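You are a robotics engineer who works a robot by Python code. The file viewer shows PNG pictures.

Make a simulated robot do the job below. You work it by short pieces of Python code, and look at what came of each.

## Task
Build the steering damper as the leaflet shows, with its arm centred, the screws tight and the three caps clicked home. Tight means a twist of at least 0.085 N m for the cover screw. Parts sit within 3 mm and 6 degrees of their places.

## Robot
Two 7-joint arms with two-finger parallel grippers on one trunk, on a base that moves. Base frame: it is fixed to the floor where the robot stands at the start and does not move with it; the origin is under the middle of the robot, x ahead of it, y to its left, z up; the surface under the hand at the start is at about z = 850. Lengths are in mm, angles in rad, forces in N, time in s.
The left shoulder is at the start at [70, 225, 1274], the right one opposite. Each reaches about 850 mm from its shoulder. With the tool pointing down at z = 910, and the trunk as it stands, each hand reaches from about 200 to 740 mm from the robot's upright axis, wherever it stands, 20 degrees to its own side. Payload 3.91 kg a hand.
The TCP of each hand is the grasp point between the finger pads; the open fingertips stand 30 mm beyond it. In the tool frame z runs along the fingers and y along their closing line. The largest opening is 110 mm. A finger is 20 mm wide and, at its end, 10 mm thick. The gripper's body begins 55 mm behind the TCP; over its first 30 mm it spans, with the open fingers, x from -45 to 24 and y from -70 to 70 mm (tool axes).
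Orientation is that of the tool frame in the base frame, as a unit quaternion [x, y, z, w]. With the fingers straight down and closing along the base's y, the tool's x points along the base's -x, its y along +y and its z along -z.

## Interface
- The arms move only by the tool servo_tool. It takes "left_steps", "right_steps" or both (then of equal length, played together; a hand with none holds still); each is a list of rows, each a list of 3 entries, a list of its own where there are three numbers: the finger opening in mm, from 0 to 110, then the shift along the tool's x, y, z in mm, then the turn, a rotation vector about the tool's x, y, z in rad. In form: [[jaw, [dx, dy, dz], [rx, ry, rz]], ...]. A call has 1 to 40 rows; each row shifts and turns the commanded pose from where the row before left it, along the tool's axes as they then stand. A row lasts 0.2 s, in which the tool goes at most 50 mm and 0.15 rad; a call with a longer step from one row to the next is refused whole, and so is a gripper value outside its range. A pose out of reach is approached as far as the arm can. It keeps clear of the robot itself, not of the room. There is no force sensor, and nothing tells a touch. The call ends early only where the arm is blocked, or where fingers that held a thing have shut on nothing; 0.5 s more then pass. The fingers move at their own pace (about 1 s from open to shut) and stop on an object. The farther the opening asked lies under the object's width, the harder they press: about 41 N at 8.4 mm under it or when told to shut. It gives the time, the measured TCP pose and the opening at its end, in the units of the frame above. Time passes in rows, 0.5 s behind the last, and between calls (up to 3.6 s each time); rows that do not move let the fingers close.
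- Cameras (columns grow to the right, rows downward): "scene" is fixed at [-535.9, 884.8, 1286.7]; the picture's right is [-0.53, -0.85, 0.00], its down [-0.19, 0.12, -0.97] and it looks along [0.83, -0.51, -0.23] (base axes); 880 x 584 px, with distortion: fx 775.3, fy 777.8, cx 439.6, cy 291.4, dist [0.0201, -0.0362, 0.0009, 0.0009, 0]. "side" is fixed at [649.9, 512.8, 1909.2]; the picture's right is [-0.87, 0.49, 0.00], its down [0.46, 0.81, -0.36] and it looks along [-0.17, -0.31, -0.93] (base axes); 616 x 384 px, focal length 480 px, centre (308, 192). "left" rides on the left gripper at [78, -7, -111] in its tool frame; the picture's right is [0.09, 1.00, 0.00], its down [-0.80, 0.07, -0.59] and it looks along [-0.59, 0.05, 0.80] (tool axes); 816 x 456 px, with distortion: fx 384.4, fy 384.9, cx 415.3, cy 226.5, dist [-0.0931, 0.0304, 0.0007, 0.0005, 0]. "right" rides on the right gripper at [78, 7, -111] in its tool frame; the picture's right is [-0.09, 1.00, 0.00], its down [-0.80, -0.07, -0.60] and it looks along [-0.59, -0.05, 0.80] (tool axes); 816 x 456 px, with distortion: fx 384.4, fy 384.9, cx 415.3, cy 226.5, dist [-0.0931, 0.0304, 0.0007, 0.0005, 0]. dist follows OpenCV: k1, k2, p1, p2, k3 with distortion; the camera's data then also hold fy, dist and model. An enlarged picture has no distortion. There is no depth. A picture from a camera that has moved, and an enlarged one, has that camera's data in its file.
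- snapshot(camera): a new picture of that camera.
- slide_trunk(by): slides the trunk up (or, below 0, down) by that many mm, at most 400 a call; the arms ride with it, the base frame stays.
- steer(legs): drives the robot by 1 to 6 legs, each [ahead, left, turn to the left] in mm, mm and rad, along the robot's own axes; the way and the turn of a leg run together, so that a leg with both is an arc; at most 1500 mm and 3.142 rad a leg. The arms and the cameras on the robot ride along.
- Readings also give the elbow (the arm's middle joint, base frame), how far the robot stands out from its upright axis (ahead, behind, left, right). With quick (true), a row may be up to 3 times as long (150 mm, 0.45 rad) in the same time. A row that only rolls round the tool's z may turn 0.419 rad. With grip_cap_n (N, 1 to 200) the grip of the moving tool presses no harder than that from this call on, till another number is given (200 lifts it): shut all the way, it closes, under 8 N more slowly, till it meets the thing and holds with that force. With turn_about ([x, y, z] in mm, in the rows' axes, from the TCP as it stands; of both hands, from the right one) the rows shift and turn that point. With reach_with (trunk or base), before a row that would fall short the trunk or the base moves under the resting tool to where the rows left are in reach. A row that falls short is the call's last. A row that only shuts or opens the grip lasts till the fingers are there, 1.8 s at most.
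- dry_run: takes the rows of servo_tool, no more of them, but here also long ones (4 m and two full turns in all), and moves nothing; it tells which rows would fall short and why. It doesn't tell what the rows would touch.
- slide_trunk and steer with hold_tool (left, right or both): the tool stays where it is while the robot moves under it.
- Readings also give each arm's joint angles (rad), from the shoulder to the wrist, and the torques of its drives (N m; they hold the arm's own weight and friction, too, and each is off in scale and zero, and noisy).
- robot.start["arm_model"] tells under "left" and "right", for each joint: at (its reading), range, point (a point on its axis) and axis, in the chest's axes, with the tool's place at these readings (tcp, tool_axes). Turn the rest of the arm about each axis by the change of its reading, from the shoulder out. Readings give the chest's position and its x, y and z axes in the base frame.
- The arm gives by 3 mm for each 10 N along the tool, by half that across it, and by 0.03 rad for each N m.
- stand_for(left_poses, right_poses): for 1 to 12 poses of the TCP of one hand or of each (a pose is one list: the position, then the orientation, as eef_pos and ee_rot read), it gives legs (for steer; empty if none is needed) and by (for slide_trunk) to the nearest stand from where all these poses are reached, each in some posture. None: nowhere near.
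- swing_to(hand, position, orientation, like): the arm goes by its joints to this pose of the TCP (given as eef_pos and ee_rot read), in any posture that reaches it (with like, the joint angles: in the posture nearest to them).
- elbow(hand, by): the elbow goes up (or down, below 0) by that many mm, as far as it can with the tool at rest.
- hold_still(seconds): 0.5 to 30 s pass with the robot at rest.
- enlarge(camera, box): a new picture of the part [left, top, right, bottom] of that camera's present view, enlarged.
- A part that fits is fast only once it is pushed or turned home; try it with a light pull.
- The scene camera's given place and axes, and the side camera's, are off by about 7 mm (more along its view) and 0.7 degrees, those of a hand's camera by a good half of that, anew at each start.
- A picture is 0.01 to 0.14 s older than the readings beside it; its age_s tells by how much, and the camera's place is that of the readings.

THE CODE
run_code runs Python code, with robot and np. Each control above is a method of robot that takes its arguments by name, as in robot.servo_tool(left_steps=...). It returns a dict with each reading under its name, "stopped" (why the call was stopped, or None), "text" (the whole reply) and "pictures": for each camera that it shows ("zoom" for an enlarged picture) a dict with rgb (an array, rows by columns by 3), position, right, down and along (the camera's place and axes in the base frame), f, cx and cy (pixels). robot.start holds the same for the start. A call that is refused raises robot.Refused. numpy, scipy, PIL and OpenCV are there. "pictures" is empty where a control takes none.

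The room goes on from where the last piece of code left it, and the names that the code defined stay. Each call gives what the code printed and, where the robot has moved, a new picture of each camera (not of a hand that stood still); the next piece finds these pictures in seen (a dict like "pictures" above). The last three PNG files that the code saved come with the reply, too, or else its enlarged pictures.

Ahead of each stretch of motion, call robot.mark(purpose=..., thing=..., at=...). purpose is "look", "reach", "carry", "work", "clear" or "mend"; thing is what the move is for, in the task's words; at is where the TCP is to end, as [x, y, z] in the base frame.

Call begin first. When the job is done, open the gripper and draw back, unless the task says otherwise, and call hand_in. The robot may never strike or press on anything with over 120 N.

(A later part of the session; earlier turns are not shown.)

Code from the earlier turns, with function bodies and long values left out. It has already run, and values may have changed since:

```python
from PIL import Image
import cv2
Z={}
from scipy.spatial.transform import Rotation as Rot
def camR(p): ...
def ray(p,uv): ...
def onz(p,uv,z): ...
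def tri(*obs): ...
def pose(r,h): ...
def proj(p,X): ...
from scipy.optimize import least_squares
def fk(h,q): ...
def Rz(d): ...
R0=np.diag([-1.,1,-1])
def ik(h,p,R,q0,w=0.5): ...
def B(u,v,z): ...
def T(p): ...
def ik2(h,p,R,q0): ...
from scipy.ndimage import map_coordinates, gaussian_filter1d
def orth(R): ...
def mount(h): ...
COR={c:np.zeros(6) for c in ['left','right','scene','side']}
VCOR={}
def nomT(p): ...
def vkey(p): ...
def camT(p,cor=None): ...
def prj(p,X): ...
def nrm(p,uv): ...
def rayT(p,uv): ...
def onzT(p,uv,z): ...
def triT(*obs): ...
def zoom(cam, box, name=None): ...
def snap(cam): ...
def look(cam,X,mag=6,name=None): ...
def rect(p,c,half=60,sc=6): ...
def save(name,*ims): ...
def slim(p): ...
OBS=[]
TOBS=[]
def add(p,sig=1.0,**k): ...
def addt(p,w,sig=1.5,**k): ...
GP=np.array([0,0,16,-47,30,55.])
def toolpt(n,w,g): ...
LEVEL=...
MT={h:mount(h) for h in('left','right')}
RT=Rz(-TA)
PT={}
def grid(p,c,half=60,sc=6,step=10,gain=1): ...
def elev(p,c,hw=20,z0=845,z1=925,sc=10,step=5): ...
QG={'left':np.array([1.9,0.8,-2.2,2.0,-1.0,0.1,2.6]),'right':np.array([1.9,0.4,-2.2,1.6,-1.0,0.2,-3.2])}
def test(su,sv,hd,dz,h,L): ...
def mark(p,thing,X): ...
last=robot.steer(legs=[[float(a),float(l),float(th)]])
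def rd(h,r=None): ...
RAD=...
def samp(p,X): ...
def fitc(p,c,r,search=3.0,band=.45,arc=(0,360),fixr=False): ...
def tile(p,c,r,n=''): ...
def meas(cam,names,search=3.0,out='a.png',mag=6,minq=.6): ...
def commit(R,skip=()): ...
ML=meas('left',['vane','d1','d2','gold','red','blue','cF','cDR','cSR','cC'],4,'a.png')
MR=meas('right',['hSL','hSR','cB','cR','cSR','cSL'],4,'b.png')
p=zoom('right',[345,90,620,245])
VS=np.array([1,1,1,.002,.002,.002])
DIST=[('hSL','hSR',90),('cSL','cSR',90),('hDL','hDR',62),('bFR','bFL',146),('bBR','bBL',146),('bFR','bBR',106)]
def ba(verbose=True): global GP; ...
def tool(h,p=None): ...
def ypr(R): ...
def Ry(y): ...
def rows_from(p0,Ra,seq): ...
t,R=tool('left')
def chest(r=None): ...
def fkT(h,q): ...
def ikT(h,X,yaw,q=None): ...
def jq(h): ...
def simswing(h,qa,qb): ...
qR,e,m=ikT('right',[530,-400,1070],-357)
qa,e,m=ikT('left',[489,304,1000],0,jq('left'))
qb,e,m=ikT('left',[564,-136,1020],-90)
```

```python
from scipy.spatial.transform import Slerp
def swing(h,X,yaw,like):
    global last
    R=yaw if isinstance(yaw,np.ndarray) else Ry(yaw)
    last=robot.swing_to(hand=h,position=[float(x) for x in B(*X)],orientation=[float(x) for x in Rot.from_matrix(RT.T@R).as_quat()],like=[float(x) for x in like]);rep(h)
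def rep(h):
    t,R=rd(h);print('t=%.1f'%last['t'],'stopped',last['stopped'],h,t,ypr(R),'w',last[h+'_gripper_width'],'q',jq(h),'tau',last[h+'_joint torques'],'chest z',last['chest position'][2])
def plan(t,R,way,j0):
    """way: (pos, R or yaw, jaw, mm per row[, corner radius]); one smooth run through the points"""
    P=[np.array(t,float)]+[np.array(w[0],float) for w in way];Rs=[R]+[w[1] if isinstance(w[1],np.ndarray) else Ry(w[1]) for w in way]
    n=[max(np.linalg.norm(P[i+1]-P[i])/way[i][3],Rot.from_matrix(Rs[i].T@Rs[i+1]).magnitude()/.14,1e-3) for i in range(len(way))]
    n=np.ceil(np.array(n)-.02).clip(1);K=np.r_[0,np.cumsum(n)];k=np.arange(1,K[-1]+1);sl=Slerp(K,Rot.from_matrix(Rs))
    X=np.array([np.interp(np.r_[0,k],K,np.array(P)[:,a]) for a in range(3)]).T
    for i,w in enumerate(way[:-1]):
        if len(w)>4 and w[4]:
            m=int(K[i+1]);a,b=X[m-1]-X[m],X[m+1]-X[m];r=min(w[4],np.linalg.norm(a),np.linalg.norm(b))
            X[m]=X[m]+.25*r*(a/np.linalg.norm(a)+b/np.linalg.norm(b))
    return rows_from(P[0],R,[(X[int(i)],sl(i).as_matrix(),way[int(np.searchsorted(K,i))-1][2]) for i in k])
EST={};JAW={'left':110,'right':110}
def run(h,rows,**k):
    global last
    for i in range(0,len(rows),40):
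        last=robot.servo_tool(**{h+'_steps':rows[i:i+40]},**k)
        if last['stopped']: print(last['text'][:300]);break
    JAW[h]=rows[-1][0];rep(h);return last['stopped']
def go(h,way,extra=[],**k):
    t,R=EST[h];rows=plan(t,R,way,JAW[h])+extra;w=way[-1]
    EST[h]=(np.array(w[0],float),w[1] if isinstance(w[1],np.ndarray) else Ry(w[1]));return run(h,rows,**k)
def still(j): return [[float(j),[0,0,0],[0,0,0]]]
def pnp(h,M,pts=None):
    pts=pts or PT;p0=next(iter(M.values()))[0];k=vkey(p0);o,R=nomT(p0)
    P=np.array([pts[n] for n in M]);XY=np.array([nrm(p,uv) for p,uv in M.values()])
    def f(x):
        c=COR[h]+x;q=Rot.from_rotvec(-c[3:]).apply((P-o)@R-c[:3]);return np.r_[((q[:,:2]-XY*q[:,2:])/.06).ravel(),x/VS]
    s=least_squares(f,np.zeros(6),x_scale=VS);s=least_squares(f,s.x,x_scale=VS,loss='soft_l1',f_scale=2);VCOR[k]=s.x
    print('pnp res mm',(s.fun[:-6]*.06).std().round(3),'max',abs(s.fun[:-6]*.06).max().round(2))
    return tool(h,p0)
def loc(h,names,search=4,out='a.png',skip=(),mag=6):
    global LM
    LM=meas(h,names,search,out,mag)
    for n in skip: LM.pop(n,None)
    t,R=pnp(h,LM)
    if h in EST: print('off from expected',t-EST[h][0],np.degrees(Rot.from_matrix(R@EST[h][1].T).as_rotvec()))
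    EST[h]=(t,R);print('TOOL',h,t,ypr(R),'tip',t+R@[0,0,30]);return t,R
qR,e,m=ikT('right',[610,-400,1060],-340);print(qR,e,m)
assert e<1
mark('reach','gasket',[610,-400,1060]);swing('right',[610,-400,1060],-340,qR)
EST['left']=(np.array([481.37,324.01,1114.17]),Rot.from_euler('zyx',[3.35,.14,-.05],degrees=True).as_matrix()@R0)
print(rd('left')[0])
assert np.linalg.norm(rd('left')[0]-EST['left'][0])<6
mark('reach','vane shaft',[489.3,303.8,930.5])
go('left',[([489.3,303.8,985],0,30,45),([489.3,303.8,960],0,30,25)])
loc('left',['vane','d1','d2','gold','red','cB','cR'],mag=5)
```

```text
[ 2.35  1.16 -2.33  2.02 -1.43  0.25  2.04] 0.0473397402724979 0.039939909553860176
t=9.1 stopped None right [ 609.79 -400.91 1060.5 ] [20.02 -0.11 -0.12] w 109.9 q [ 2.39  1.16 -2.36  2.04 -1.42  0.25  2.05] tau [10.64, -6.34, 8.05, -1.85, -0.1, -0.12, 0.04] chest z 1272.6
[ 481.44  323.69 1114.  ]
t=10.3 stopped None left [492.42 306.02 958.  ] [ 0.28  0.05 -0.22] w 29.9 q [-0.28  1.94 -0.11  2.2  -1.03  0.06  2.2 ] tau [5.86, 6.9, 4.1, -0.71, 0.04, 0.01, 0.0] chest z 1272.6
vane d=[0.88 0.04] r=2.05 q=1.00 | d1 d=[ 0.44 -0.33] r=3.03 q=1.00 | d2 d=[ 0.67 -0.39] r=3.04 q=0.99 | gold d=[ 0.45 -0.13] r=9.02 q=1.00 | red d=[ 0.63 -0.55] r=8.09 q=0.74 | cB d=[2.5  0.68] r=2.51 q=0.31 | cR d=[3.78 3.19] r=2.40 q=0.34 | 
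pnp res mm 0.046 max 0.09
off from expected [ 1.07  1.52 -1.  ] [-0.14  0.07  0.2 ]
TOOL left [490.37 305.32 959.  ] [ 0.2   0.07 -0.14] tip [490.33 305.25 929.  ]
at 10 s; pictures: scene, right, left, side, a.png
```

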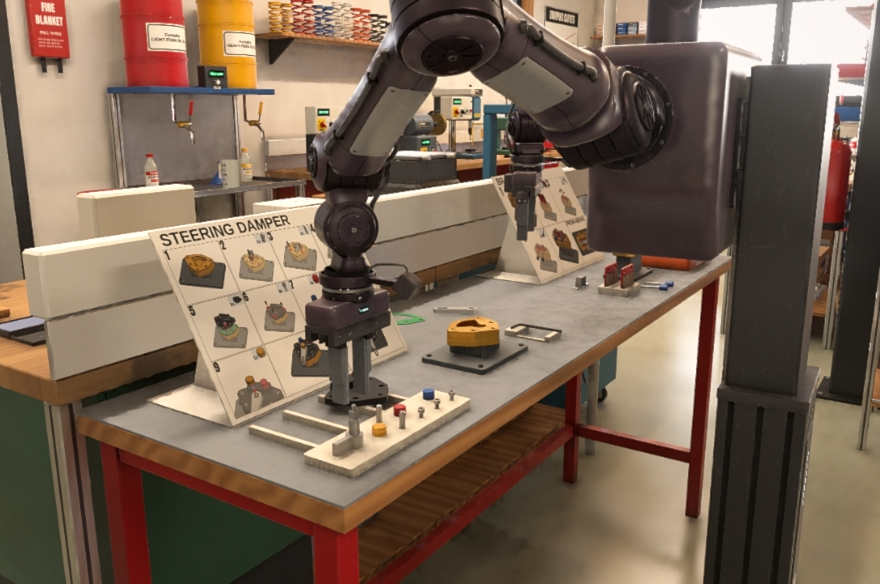

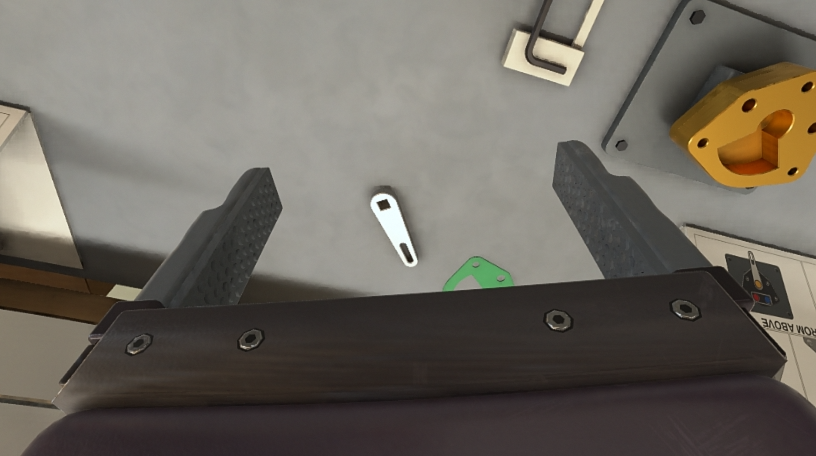

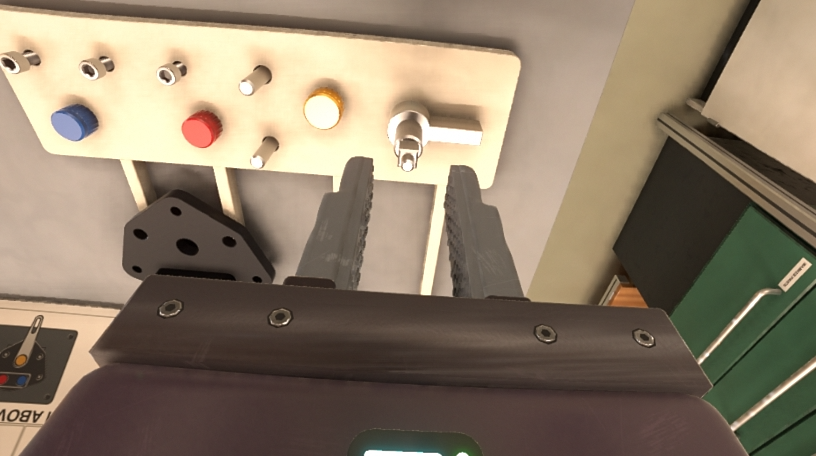

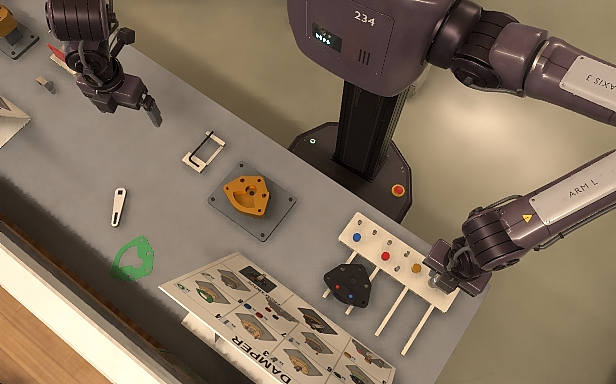

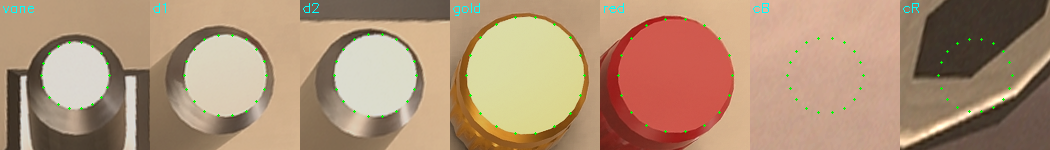

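```python
commit(LM);M2=meas('left',['blue','cF','cDL','cDR','cC','cSR'],1.0,None,5);commit(M2)
def draw(p,segs,col=(0,255,0),im=None):
    im=np.ascontiguousarray(p['rgb'].copy()) if im is None else im
    for s in segs:
        uv=prj(p,np.array(s));cv2.polylines(im,[np.round(uv*16).astype(np.int32)],False,col,1,cv2.LINE_AA,4)
    return im
def fingers(h,w=None):
    t,R=EST[h];w=last[h+'_gripper_width'] if w is None else w;out=[]
    for s in(1,-1):
        a,b=s*w/2,s*(w/2+10)
        out.append([t+R@np.array(x) for x in[(10,a,10),(10,a,30),(10,b,30),(-10,b,30),(-10,a,30),(10,a,30),(-10,a,30),(-10,a,10)]])
    return out
def circ(c,r,R=np.eye(3)): a=np.linspace(0,2*np.pi,49);return np.array(c)+np.c_[r*np.cos(a),r*np.sin(a),0*a]@R.T
p=look('scene',[490,305,925],10);save('b.png',draw(p,fingers('left')))
p=look('left',[490,305,920],3);save('c.png',draw(p,fingers('left')),grid(p,PT['vane']+[0,15,-38.5],30,7.5,5))
loc('right',['hDR','hSR','hSL','hF'],4,'a.png',mag=5);commit(LM)
Z['r2_key']=zoom('right',[470,0,640,95]);Z['r2_arm']=zoom('right',[310,175,480,275]);Z['r2_g']=zoom('right',[410,235,546,311]);Z['r2_b']=zoom('right',[560,0,816,165])
```

```text
blue d=[-0.22  0.3 ] r=7.96 q=0.81 | cF d=[-0.09  0.24] r=3.71 q=0.74 | cDL d=[-0.15  0.18] r=4.92 q=0.76 | cDR d=[-0.18  0.34] r=4.90 q=0.77 | cC d=[-0.03  0.21] r=7.90 q=0.83 | cSR d=[-0.24  0.38] r=3.68 q=0.68 | 
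hDR d=[2.82 2.68] r=5.29 q=0.91 | hSR d=[2.98 2.57] r=4.28 q=0.94 | hSL d=[2.96 3.27] r=4.29 q=0.93 | hF d=[2.77 2.82] r=4.29 q=0.74 | 
pnp res mm 0.029 max 0.04
TOOL right [ 608.53 -400.26 1061.97] [20.07 -0.12 -0.17] tip [ 608.59 -400.35 1031.97]
at 10 s; pictures: b.png, c.png, a.png
```

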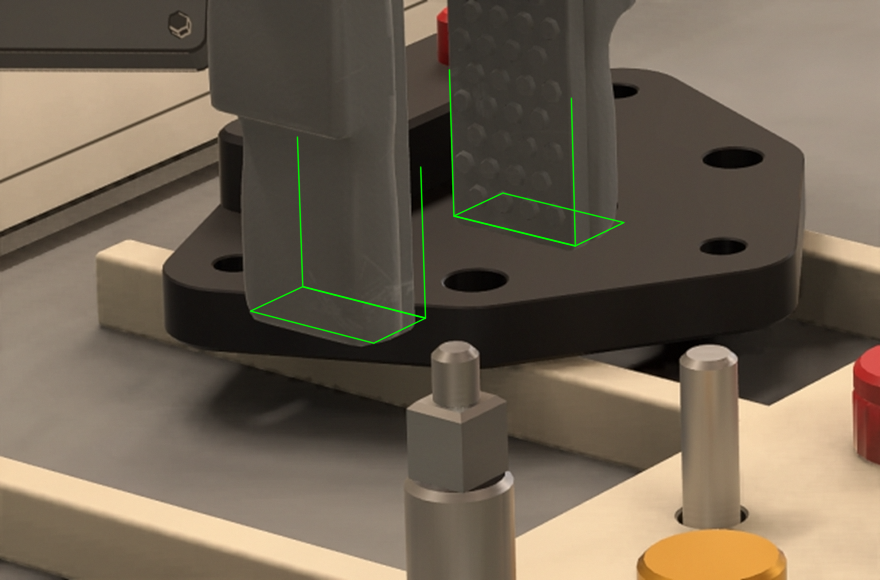

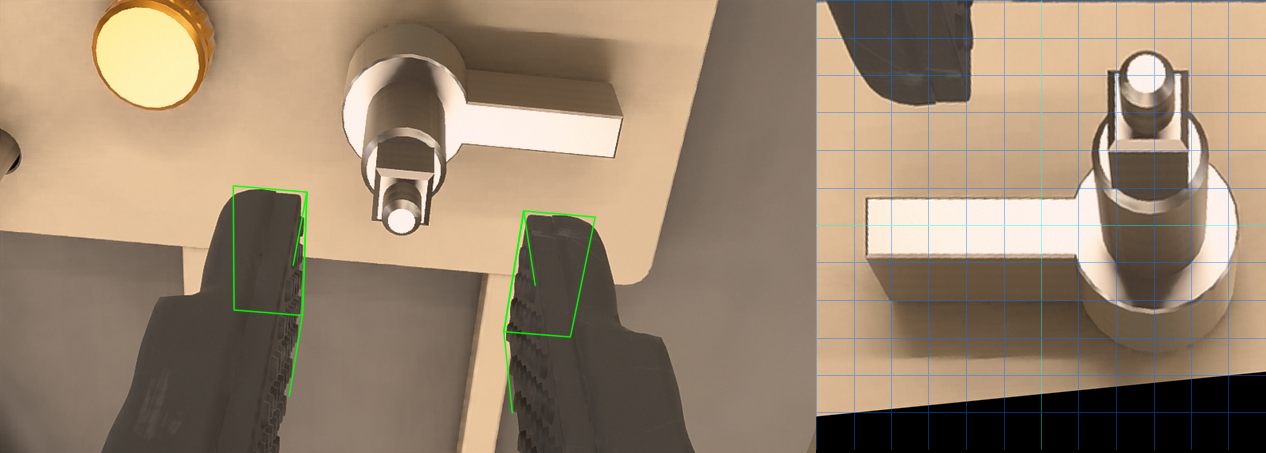

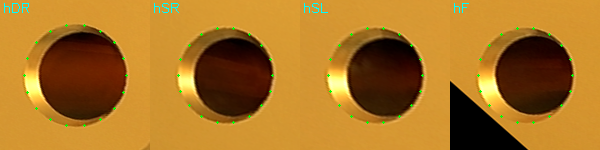

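```python
RAD.update(gSR=4.0,gSL=4.0,gF=4.0,gDR=5.0,gDL=5.0)
M3=meas('right',['gSR','gDR'],2,None,6);commit(M3)
ba()
for n in ['hF','hSL','hSR','cC','vane','d1','d2','s1','gSR','gDR']: print(n,PT[n])
EST['left']=tool('left');print(EST['left'][0],ypr(EST['left'][1]))
p=look('scene',[490,305,930],14);p['rgb']=np.clip(p['rgb']*1.8,0,255).astype(np.uint8);save('a.png',draw(p,fingers('left')+[circ(PT['vane'],2)]))
save('b.png',Z['r2_key']['rgb']);save('c.png',Z['r2_b']['rgb'])
```

```text
gSR d=[-0.35 -0.62] r=3.87 q=0.73 | gDR d=[-0.13 -0.6 ] r=4.86 q=0.78 | 
rms 0.37 tool rms 0.46 GP [  0.35   0.28  23.46 -63.91  24.82  45.2 ]
left [ 1.72 -2.5   0.11] [-0.09  0.19 -0.32]
right [-0.04 -0.1  10.06] [0.38 0.25 0.33]
scene [6.56 0.31 7.5 ] [-0.22 -0.25 -0.01]
side [-0.89 -2.21 -1.45] [ 0.04  0.14 -0.41]
  view right [-0.13 -0.27 -0.62] [0.02 0.06 0.02]
  view left [ 1.13  0.98 -1.32] [ 0.02  0.07 -0.03]
  view left [-0.4   1.42  1.7 ] [-0.13  0.07  0.02]
  view right [-0.53 -0.51  0.05] [ 0.05 -0.04 -0.13]
  view left [ 0.22 -0.35  0.58] [-0.04 -0.05 -0.1 ]
  view right [-0.19 -1.51 -0.45] [ 0.08 -0.03 -0.08]
hF [ 535.12 -135.9   908.  ]
hSL [591.09 -90.74 908.01]
hSR [ 591.24 -180.74  908.  ]
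cC [589.65 159.04 871.59]
vane [489.65 303.85 918.48]
d1 [471.68 223.93 886.57]
d2 [511.62 223.98 886.57]
s1 [471.8   99.08 876.66]
gSR [ 793.28 -280.66  851.9 ]
gDR [ 805.56 -246.    851.84]
[490.75 305.44 959.5 ] [ 0.2   0.07 -0.19]
at 10 s; pictures: a.png, b.png, c.png
```

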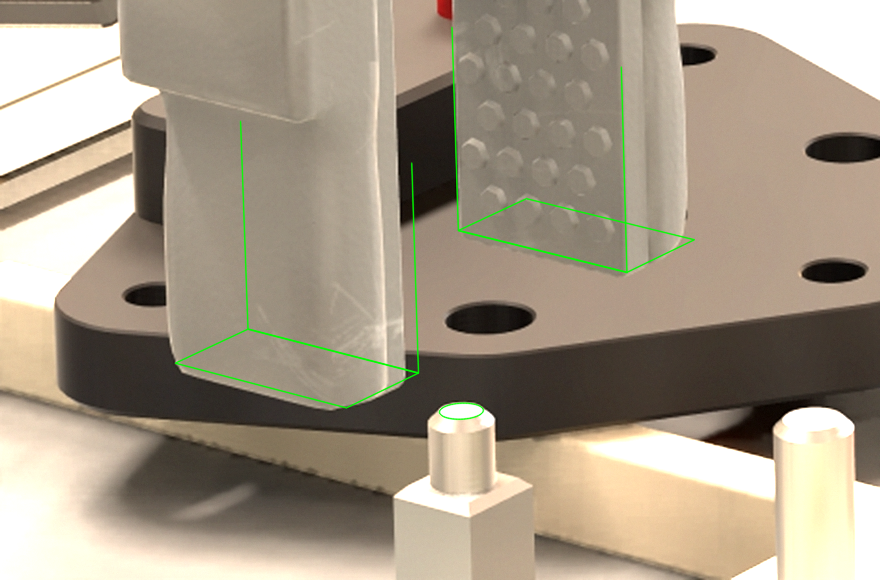

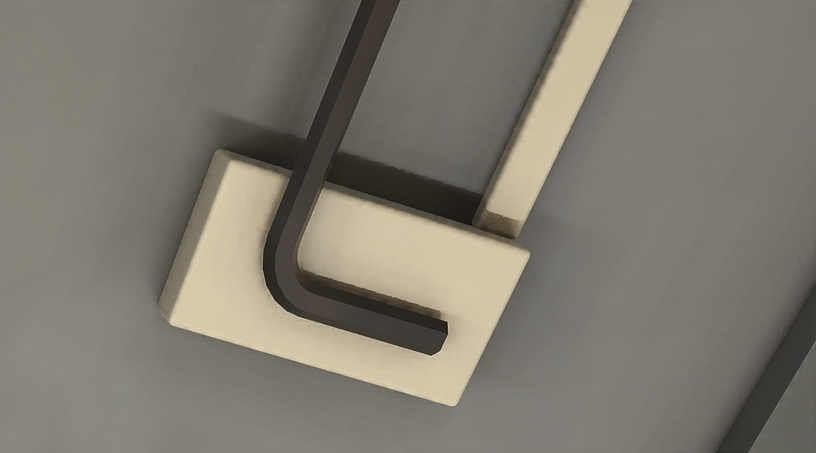

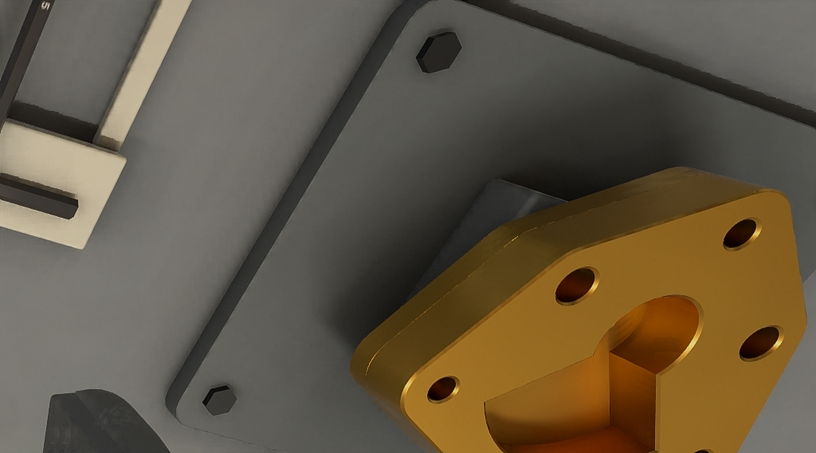

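```python
add(Z['r2_b'],bFR=(442.5,51),bBR=(221,400.5))
V0=PT['vane'].copy();g=np.r_[V0[:2],932.3]
mark('reach','vane shaft',g)
go('left',[(g,0,20,14)],extra=still(0))
loc('left',['d1','d2','gold','red','blue','cF','cDR'],mag=4)
print(meas('left',['vane'],2,None,6).keys())
p=look('scene',[490,305,895],10);save('b.png',draw(p,fingers('left')))
```

```text
t=12.4 stopped None left [489.84 302.37 933.3 ] [-0.19 -0.27  0.17] w 8.3 q [-0.41  1.92 -0.06  2.18 -0.98 -0.01  2.18] tau [6.44, 6.29, 4.02, 0.87, -0.12, 0.23, 0.01] chest z 1271.3
d1 d=[-0.75 -1.6 ] r=3.03 q=0.99 | d2 d=[-0.67 -1.66] r=3.03 q=1.00 | gold d=[-0.77 -1.55] r=8.99 q=1.00 | red d=[-0.75 -1.67] r=8.01 q=0.79 | blue d=[-0.81 -1.88] r=8.00 q=0.83 | cF d=[-0.66 -1.83] r=3.71 q=0.78 | cDR d=[-0.66 -1.88] r=4.92 q=0.73 | 
pnp res mm 0.018 max 0.03
off from expected [-1.12 -0.98  1.12] [ 0.08 -0.28 -0.31]
TOOL left [488.53 302.87 933.42] [-0.31 -0.28  0.08] tip [488.68 302.91 903.42]
vane d=[ 0.13 -1.08] r=2.02 q=0.93 | 
dict_keys(['vane'])
at 12 s; pictures: scene, left, side, a.png, b.png
```

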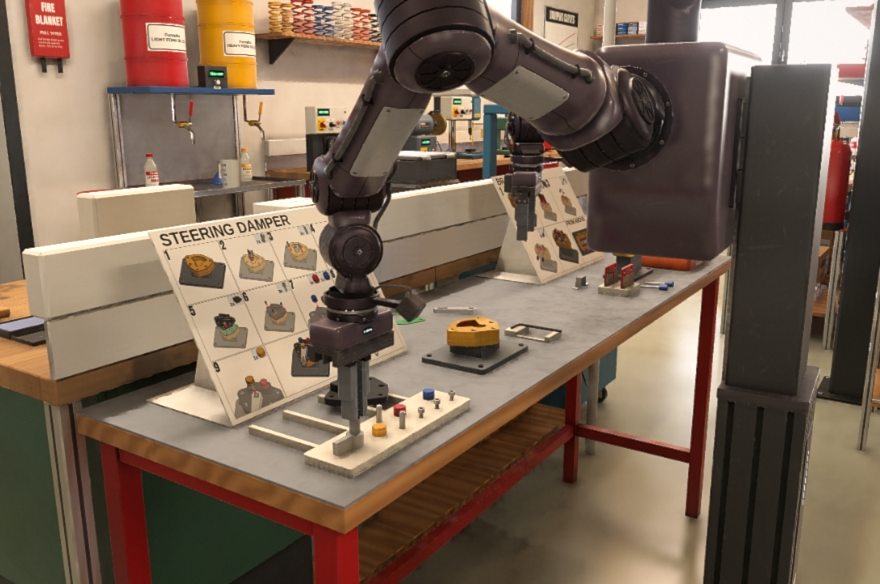

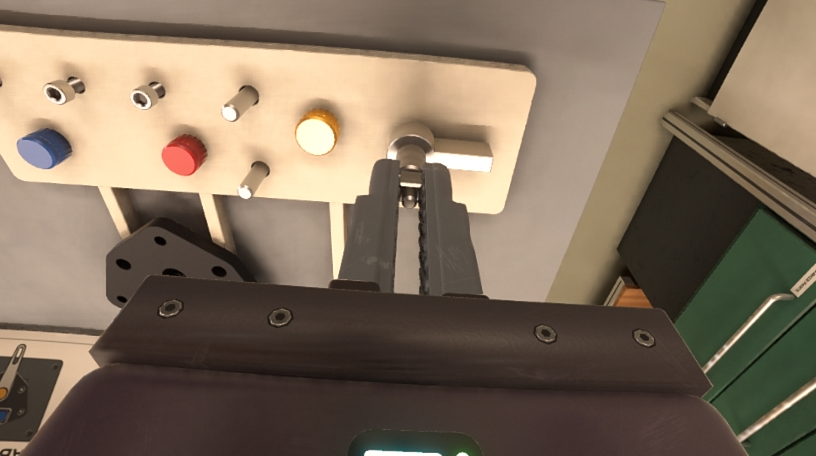

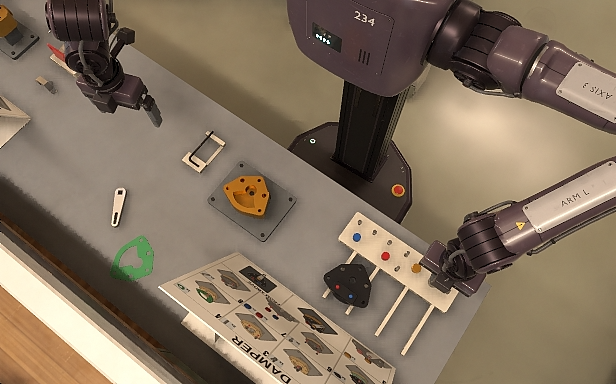

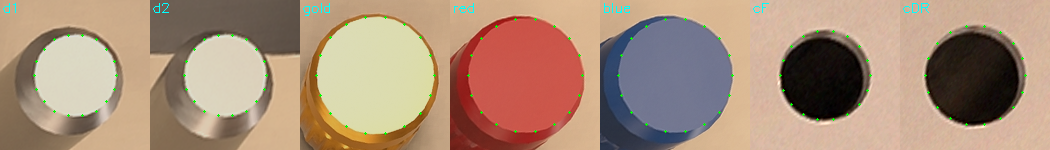

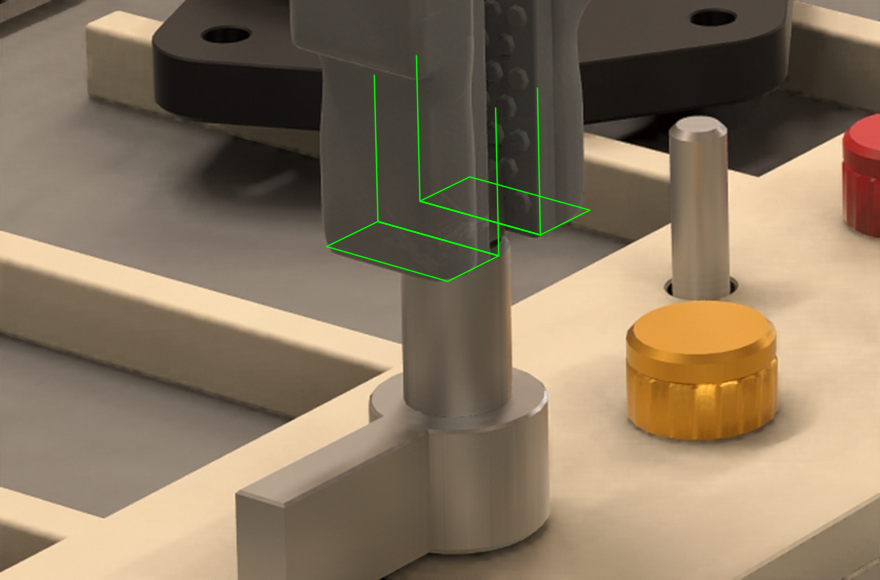

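```python
commit(LM)
t,R=EST['left'];VIN=R.T@(V0+[.13,-1.08,0]-t);print('vane top in tool',VIN)
HC=(PT['hSL']+PT['hSR'])/2*30/56+PT['hF']*26/56;print('HC',HC)
mark('carry','vane shaft',[HC[0],HC[1],961])
go('left',[(t+[0,0,16],R,0,8),(t+[0,0,90],R,0,40)])
p=look('scene',t+[0,0,30],7,'a.png')
qb,e,m=ikT('left',[HC[0],HC[1],1025],-90);print(qb,e,m)
assert last['left_gripper_width']>6
swing('left',[HC[0],HC[1]+1,1025],-90,qb)
HN=['hF','hDL','hDR','hSL','hSR']
loc('left',HN,mag=5,out='b.png')
p=look('scene',[HC[0],HC[1],950],6,'c.png')
```

```text
vane top in tool [-1.17 -0.11 14.95]
HC [ 565.14 -135.81  908.  ]
t=13.8 stopped None left [ 490.85  303.11 1023.6 ] [-0.3  0.  -0. ] w 8.3 q [-0.02  2.03 -0.17  2.27 -1.12  0.22  2.23] tau [5.93, 7.08, 4.3, -2.98, 0.02, -0.05, -0.12] chest z 1273.6
[ 2.04 -0.02 -1.97  1.77 -1.07  0.38  1.73] 0.005208089842670465 0.38066706815631335
Traceback (most recent call last):
  File "code27", line 10, in <module>
    swing('left',[HC[0],HC[1]+1,1025],-90,qb)
    ~~~~~^^^^^^^^^^^^^^^^^^^^^^^^^^^^^^^^^^^^
  File "code23", line 6, in swing
    last=robot.swing_to(hand=h,position=[float(x) for x in B(*X)],orientation=[float(x) for x in Rot.from_matrix(RT.T@R).as_quat()],like=[float(x) for x in like]);rep(h)
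Refused: it found no way there; nothing moved
at 14 s; pictures: scene, left, side, a.png
```

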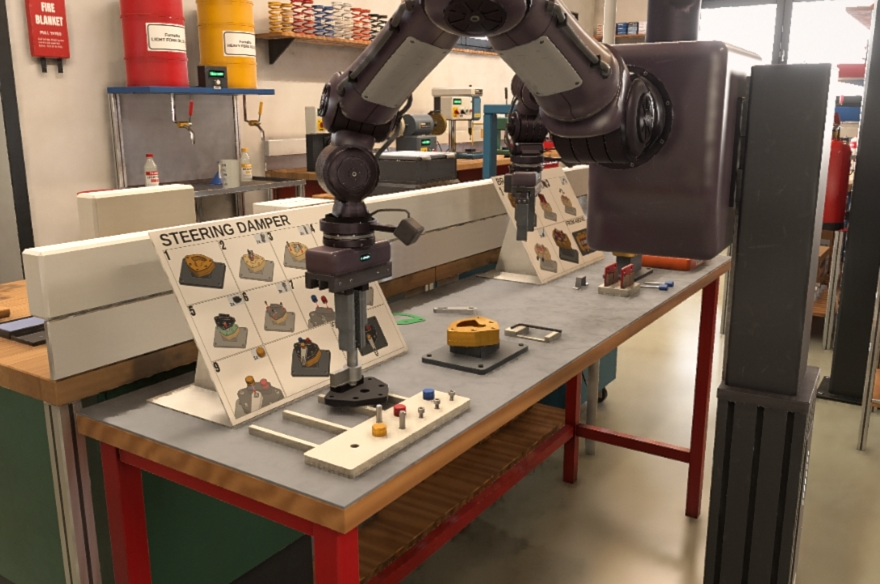

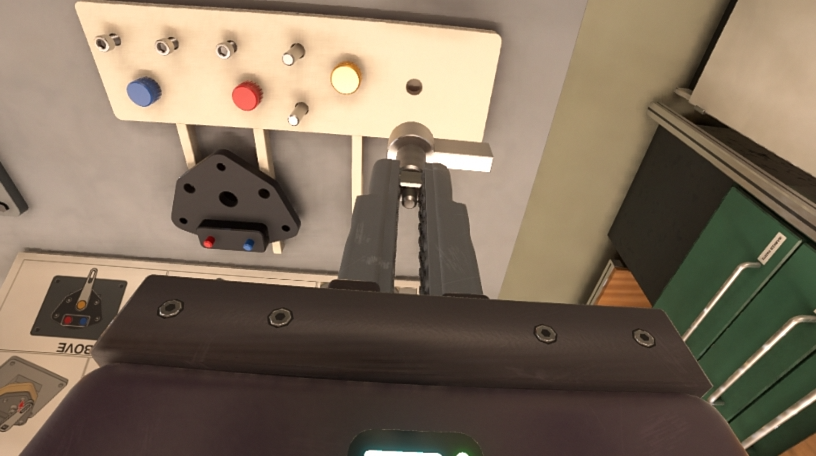

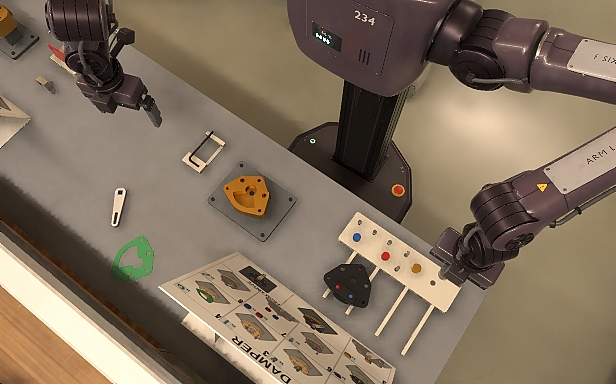

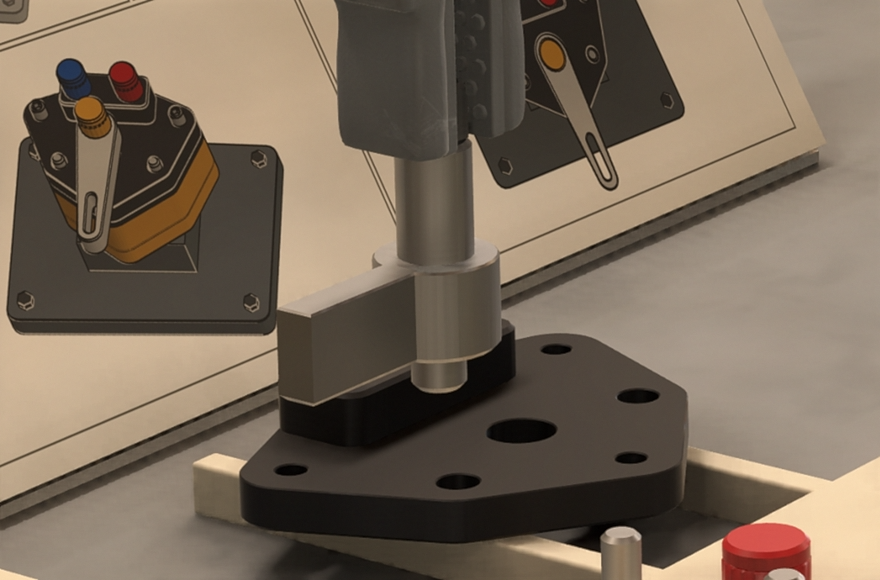

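```python
loc('left',['d1','d2','gold','red','blue','cF','cDR','cB','cR','cSL','cSR'],mag=5,out=None);commit(LM)
qa=jq('left')
for X,y in [([HC[0],HC[1],1025],-90),([HC[0],HC[1]+60,1040],-90),([560,50,1030],-70),([540,150,1030],-50)]:
    qb,e,m=ikT('left',X,y);print(X,qb,e,m);simswing('left',qa,qb)
print(fkT('right',jq('right'))[2])
```

```text
d1 d=[-1.26 -0.59] r=3.01 q=1.00 | d2 d=[-1.25 -0.67] r=3.04 q=0.99 | gold d=[-1.2  -0.65] r=8.98 q=1.00 | red d=[-1.21 -0.73] r=8.15 q=0.59 | blue d=[-1.48 -0.54] r=8.02 q=0.72 | cF d=[-1.47 -0.62] r=3.69 q=0.64 | cDR d=[-1.55 -0.56] r=4.91 q=0.78 | cB d=[-1.62 -0.77] r=2.53 q=0.77 | cR d=[-1.77 -0.63] r=2.54 q=0.78 | cSL d=[-1.51 -0.8 ] r=3.72 q=0.83 | cSR d=[-1.55 -0.57] r=3.68 q=0.66 | 
pnp res mm 0.044 max 0.11
off from expected [ 1.12 -0.25  0.66] [-0.03  0.12  0.02]
TOOL left [ 489.65  302.62 1024.08] [-0.29 -0.16  0.04] tip [489.74 302.64 994.08]
[np.float64(565.1426215570989), np.float64(-135.81432078893567), 1025] [ 2.04 -0.02 -1.97  1.77 -1.07  0.38  1.73] 0.005208089842670465 0.38066706815631335
   [ 488.  300. 1025.] [-0. -0.  0.] [ 245.  408. 1403.]
   [ 511.  261. 1006.] [  1.  -5. -15.] [ 227.  432. 1329.]
   [543. 190. 999.] [ -4.  -7. -30.] [ 249.  436. 1257.]
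   [ 572.   98. 1009.] [-15.  -4. -41.] [ 304.  421. 1206.]
   [ 582.    2. 1033.] [-28.   2. -47.] [ 378.  388. 1189.]
   [ 569.  -81. 1053.] [-44.  10. -44.] [ 451.  339. 1210.]
   [ 547. -136. 1055.] [-61.  14. -34.] [ 505.  276. 1263.]
   [ 539. -154. 1039.] [-78.  11. -17.] [ 525.  204. 1334.]
   [ 565. -136. 1025.] [-90.   0.  -0.] [ 510.  127. 1403.]
[np.float64(565.1426215570989), np.float64(-75.81432078893567), 1040] [ 2.11  0.17 -2.01  1.93 -1.07  0.38  1.69] 0.0007305007327343282 0.39870475314094533
   [ 488.  300. 1025.] [-0. -0.  0.] [ 245.  408. 1403.]
   [ 506.  262. 1010.] [  0.  -5. -14.] [ 225.  430. 1336.]
   [ 535.  195. 1004.] [ -6.  -7. -28.] [ 242.  437. 1270.]
   [ 560.  111. 1016.] [-17.  -5. -39.] [ 291.  427. 1222.]
   [ 569.   24. 1038.] [-31.   1. -44.] [ 360.  403. 1206.]
   [ 559.  -49. 1056.] [-47.   8. -42.] [ 429.  363. 1225.]
   [ 542.  -94. 1059.] [-64.  12. -32.] [ 482.  312. 1276.]
   [ 539. -103. 1047.] [-79.   9. -17.] [ 507.  251. 1346.]
   [ 565.  -76. 1040.] [-90.   0.  -0.] [ 497.  183. 1420.]
[560, 50, 1030] [ 2.18  0.55 -2.17  2.15 -1.08  0.29  1.81] 0.007035800995942527 0.3627226516685096
   [ 488.  300. 1025.] [-0. -0.  0.] [ 245.  408. 1403.]
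   [ 495.  271. 1010.] [  1.  -4. -11.] [ 221.  427. 1349.]
   [ 512.  217. 1001.] [ -4.  -6. -22.] [ 228.  436. 1294.]
   [ 530.  149. 1004.] [-13.  -5. -31.] [ 262.  435. 1252.]
   [ 539.   80. 1015.] [-24.  -1. -36.] [ 315.  424. 1233.]
   [ 537.   27. 1026.] [-37.   4. -35.] [ 373.  403. 1244.]
   [ 532.   -0. 1028.] [-51.   7. -27.] [ 423.  373. 1283.]
   [ 536.    7. 1024.] [-63.   6. -15.] [ 452.  335. 1344.]
   [ 560.   50. 1030.] [-70.   0.   0.] [ 454.  291. 1415.]
[540, 150, 1030] [ 2.24  0.92 -2.27  2.25 -1.22  0.21  1.87] 0.03237408030553698 0.2422829806236979
   [ 488.  300. 1025.] [-0. -0.  0.] [ 245.  408. 1403.]
   [ 486.  286. 1014.] [ 2. -3. -8.] [ 217.  423. 1362.]
   [ 493.  251. 1003.] [ -0.  -4. -16.] [ 213.  433. 1318.]
   [504. 203. 998.] [ -7.  -4. -23.] [ 231.  437. 1281.]
   [ 514.  155. 1001.] [-16.  -2. -26.] [ 266.  435. 1260.]
   [ 519.  118. 1006.] [-26.   0. -26.] [ 309.  428. 1260.]
   [ 522.  101. 1011.] [-36.   2. -21.] [ 349.  416. 1284.]
   [ 528.  111. 1016.] [-45.   2. -12.] [ 377.  398. 1327.]
   [ 540.  150. 1030.] [-50.   0.  -0.] [ 384.  375. 1384.]
[[ 260.7  -243.19 1273.56]
 [ 264.79 -313.07 1273.39]
 [ 294.04 -394.08 1299.4 ]
 [ 381.13 -576.56 1359.63]
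 [ 594.08 -389.5  1323.2 ]
 [ 607.9  -402.18 1250.57]
 [ 608.04 -402.16 1195.57]]
at 14 s; pictures: 192_zoom.png, 194_zoom.png, 196_zoom.png
```

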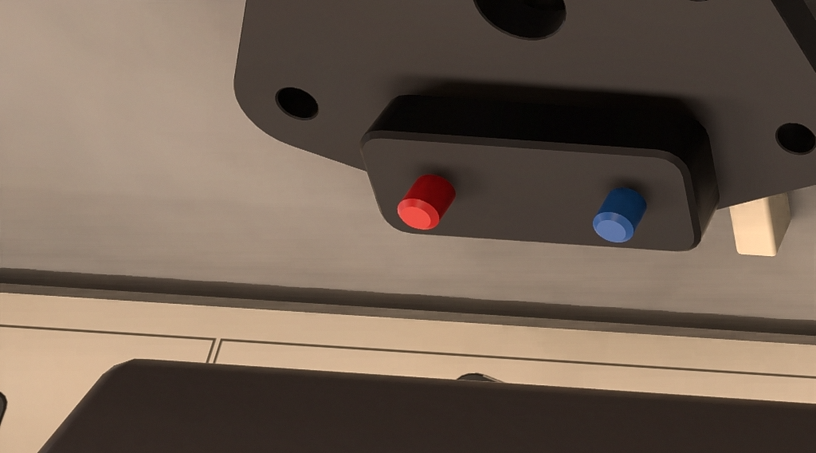

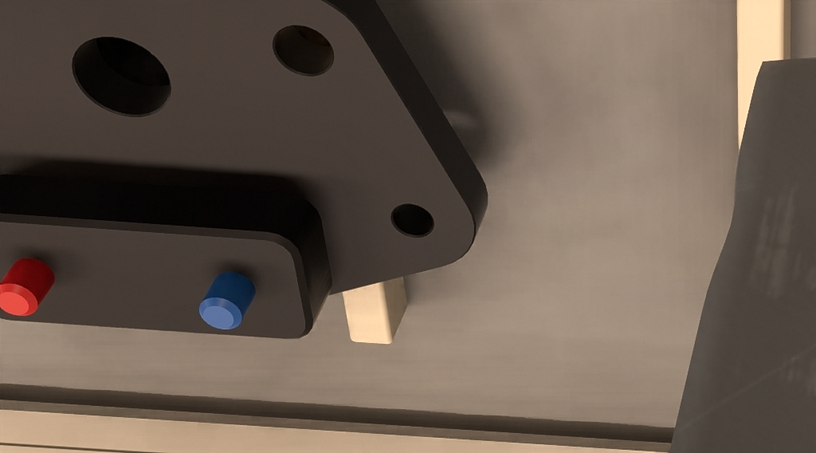

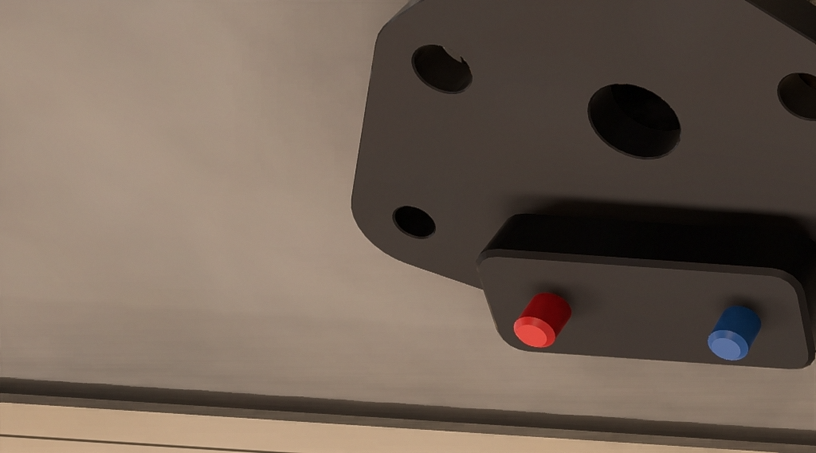

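```python
mark('carry','vane shaft',[HC[0],HC[1],961])
for X,y in [([560,50,1030],-70),([540,150,1030],-50),([525,210,1020],-30),([510,260,1005],-15)]:
    qb,e,m=ikT('left',X,y);print(X,qb,e,m)
    try:
        swing('left',X,y,qb);break
    except robot.Refused as ex: print(ex)
save('a.png',np.zeros((8,8,3),np.uint8))
```

```text
[560, 50, 1030] [ 2.18  0.55 -2.17  2.15 -1.08  0.29  1.81] 0.007035800995942527 0.3627226516685096
it found no way there; nothing moved
[540, 150, 1030] [ 2.24  0.92 -2.27  2.25 -1.22  0.21  1.87] 0.03237408030553698 0.2422829806236979
it found no way there; nothing moved
[525, 210, 1020] [ 2.24  1.18 -2.29  2.26 -1.35  0.13  1.99] 0.048737019894280684 0.11600755392673157
it found no way there; nothing moved
[510, 260, 1005] [ 2.18  1.4  -2.24  2.22 -1.45  0.04  2.04] 0.06291065620998962 0.01467906354808668
it found no way there; nothing moved
at 14 s; pictures: scene, side, a.png
```

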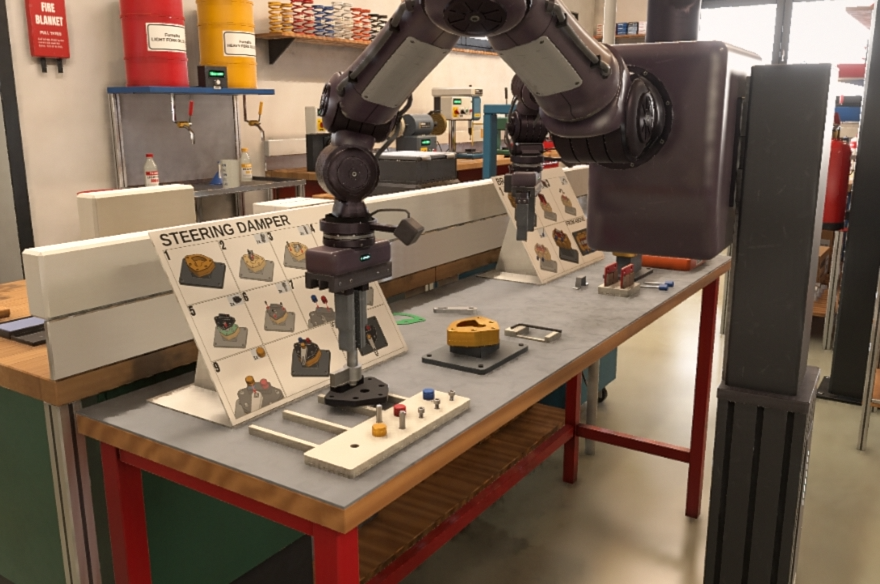

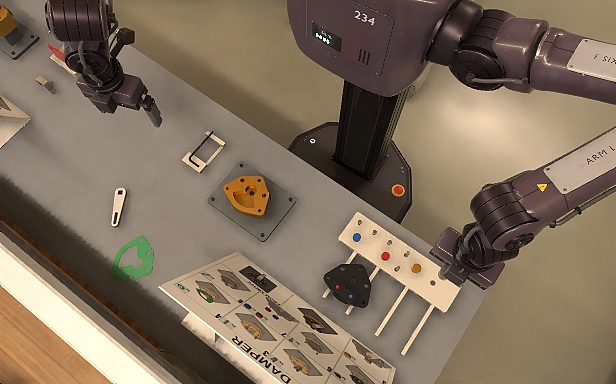

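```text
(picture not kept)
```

```python
t,R=EST['left']
def Rt(yaw,ru=0,rv=0): return Rot.from_rotvec(np.radians([ru,rv,0])).as_matrix()@Ry(yaw)
def dry(h,seq):
    t,R=EST[h];return robot.dry_run(**{h+'_steps':rows_from(t,R,[(X,y if isinstance(y,np.ndarray) else Ry(y),JAW[h]) for X,y in seq])})['text']
E=([565,-136,1010],-90)
for seq in [[E],[([500,200,1000],-30),([540,50,1000],-60),E],
  [([480,250,1020],Rt(-20,-25)),([520,100,1020],Rt(-50,-35)),E],
  [([440,330,1020],Rt(-20,-35)),([460,200,1020],Rt(-50,-45)),([520,50,1020],Rt(-60,-35)),E],
  [([440,300,1020],Rt(-10,0,-35)),([520,100,1020],Rt(-50,0,-35)),E]]:
    print(dry('left',seq));print()
qb,e,m=ikT('left',[565,-136,1100],-90);print(qb,e,m);simswing('left',jq('left'),qb)
```

```text
left hand would fall short: row 1 (row 1: joint 1, 2 at its end (1 is at the shoulder); short by 178.0 mm and 0.628 rad; another posture of the arm reaches the last pose; with reach_with the robot looks for a place from which the rows are in reach)

left hand would fall short: row 3 (row 3: joint 1, 2 at its end (1 is at the shoulder); short by 181.0 mm and 0.489 rad; another posture of the arm reaches the last pose; with reach_with the robot looks for a place from which the rows are in reach)

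every row is in reach

every row is in reach

left hand would fall short: row 1, 2, 3 (row 1: joint 4 at its end (1 is at the shoulder); short by 25.0 mm and 0.297 rad; another posture of the arm reaches the last pose; with reach_with the robot looks for a place from which the rows are in reach)

[ 2.25  0.01 -1.93  1.79 -1.07  0.58  1.75] 0.0008813084378910464 0.3983529323645705
   [ 488.  300. 1025.] [-0. -0.  0.] [ 245.  408. 1403.]
   [ 516.  257. 1016.] [  1.  -6. -16.] [ 225.  431. 1331.]
   [ 553.  185. 1021.] [ -6.  -8. -32.] [ 249.  436. 1261.]
   [ 583.   94. 1047.] [-18.  -5. -44.] [ 307.  423. 1215.]
   [ 592.    0. 1084.] [-33.   2. -50.] [ 383.  391. 1207.]
   [ 576.  -81. 1113.] [-48.  10. -47.] [ 454.  343. 1240.]
   [ 552. -135. 1121.] [-66.  14. -35.] [ 500.  281. 1305.]
   [ 542. -153. 1109.] [-81.  11. -18.] [ 508.  210. 1384.]
   [ 565. -136. 1100.] [-90.  -0.  -0.] [ 478.  133. 1456.]
at 14 s; pictures: scene, side
```

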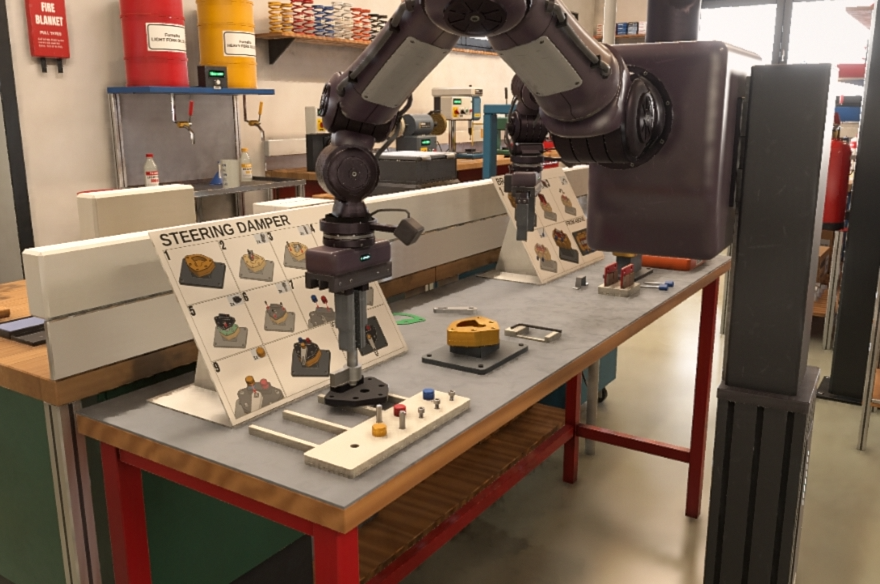

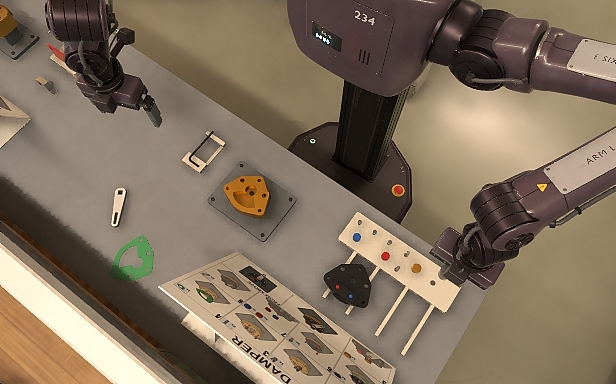

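```python
t,R=EST['left']
off=Ry(-90)@VIN;G=np.r_[HC[:2]-off[:2],0];print(G)
ok=None
for a,b in [(12,15),(18,22),(22,28),(25,35)]:
    way=[([480,250,1020],Rt(-20,-a),0,30),([520,100,1020],Rt(-50,-b),0,40),(G+[0,0,1015],-90,0,40),(G+[0,0,996],-90,0,12)]
    rows=plan(t,R,way,0);tx=robot.dry_run(left_steps=rows)['text'];print(a,b,len(rows),tx[:80])
    if tx.startswith('every'):
        if ok is not None or a==25: ok=way;break
        ok=way
assert ok
go('left',ok,extra=still(0)*3)
HN=['hF','hDL','hDR','hSL','hSR']
if not last['stopped']:
    loc('left',HN,mag=4,out='a.png')
    t,R=EST['left'];top=t+R@VIN;print('vane top',top,'journal tip',top+R@[0,0,64])
    p=look('scene',[HC[0],HC[1],935],8);save('c.png',draw(p,[circ(top+R@[0,0,38.5],11.5,R),circ(top+R@[0,0,56],11.5,R),circ(top+R@[0,0,63],5,R),circ(HC,13.3)]))
```

```text
[ 565.25 -134.64    0.  ]
12 15 15 left hand would fall short: row 10, 11, 12, 13, 15 (row 10: joint 1, 2 at its en
18 22 16 every row is in reach
22 28 17 every row is in reach
t=19.7 stopped None left [ 561.97 -136.5   996.1 ] [-89.99   0.    -0.  ] w 0.0 q [ 1.84  0.01 -1.87  1.74 -1.23  0.22  1.67] tau [11.05, 1.6, 5.61, -2.08, -0.1, 0.04, -0.09] chest z 1273.5
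hF d=[-1.22 -1.44] r=4.26 q=0.73 | hDL d=[-1.3  -1.49] r=5.25 q=0.93 | hDR d=[-2.45  3.59] r=5.26 q=0.36 | hSL d=[-1.35 -1.58] r=4.25 q=1.00 | hSR d=[-1.41 -1.49] r=4.23 q=0.67 | 
pnp res mm 0.023 max 0.05
off from expected [-2.6  -1.45  1.24] [ 0.04 -0.07  0.1 ]
TOOL left [ 562.65 -136.09  997.24] [-89.9   -0.07   0.04] tip [ 562.69 -136.07  967.24]
vane top [ 562.56 -137.26  982.29] journal tip [ 562.64 -137.21  918.29]
at 20 s; pictures: scene, left, side, a.png, c.png
```

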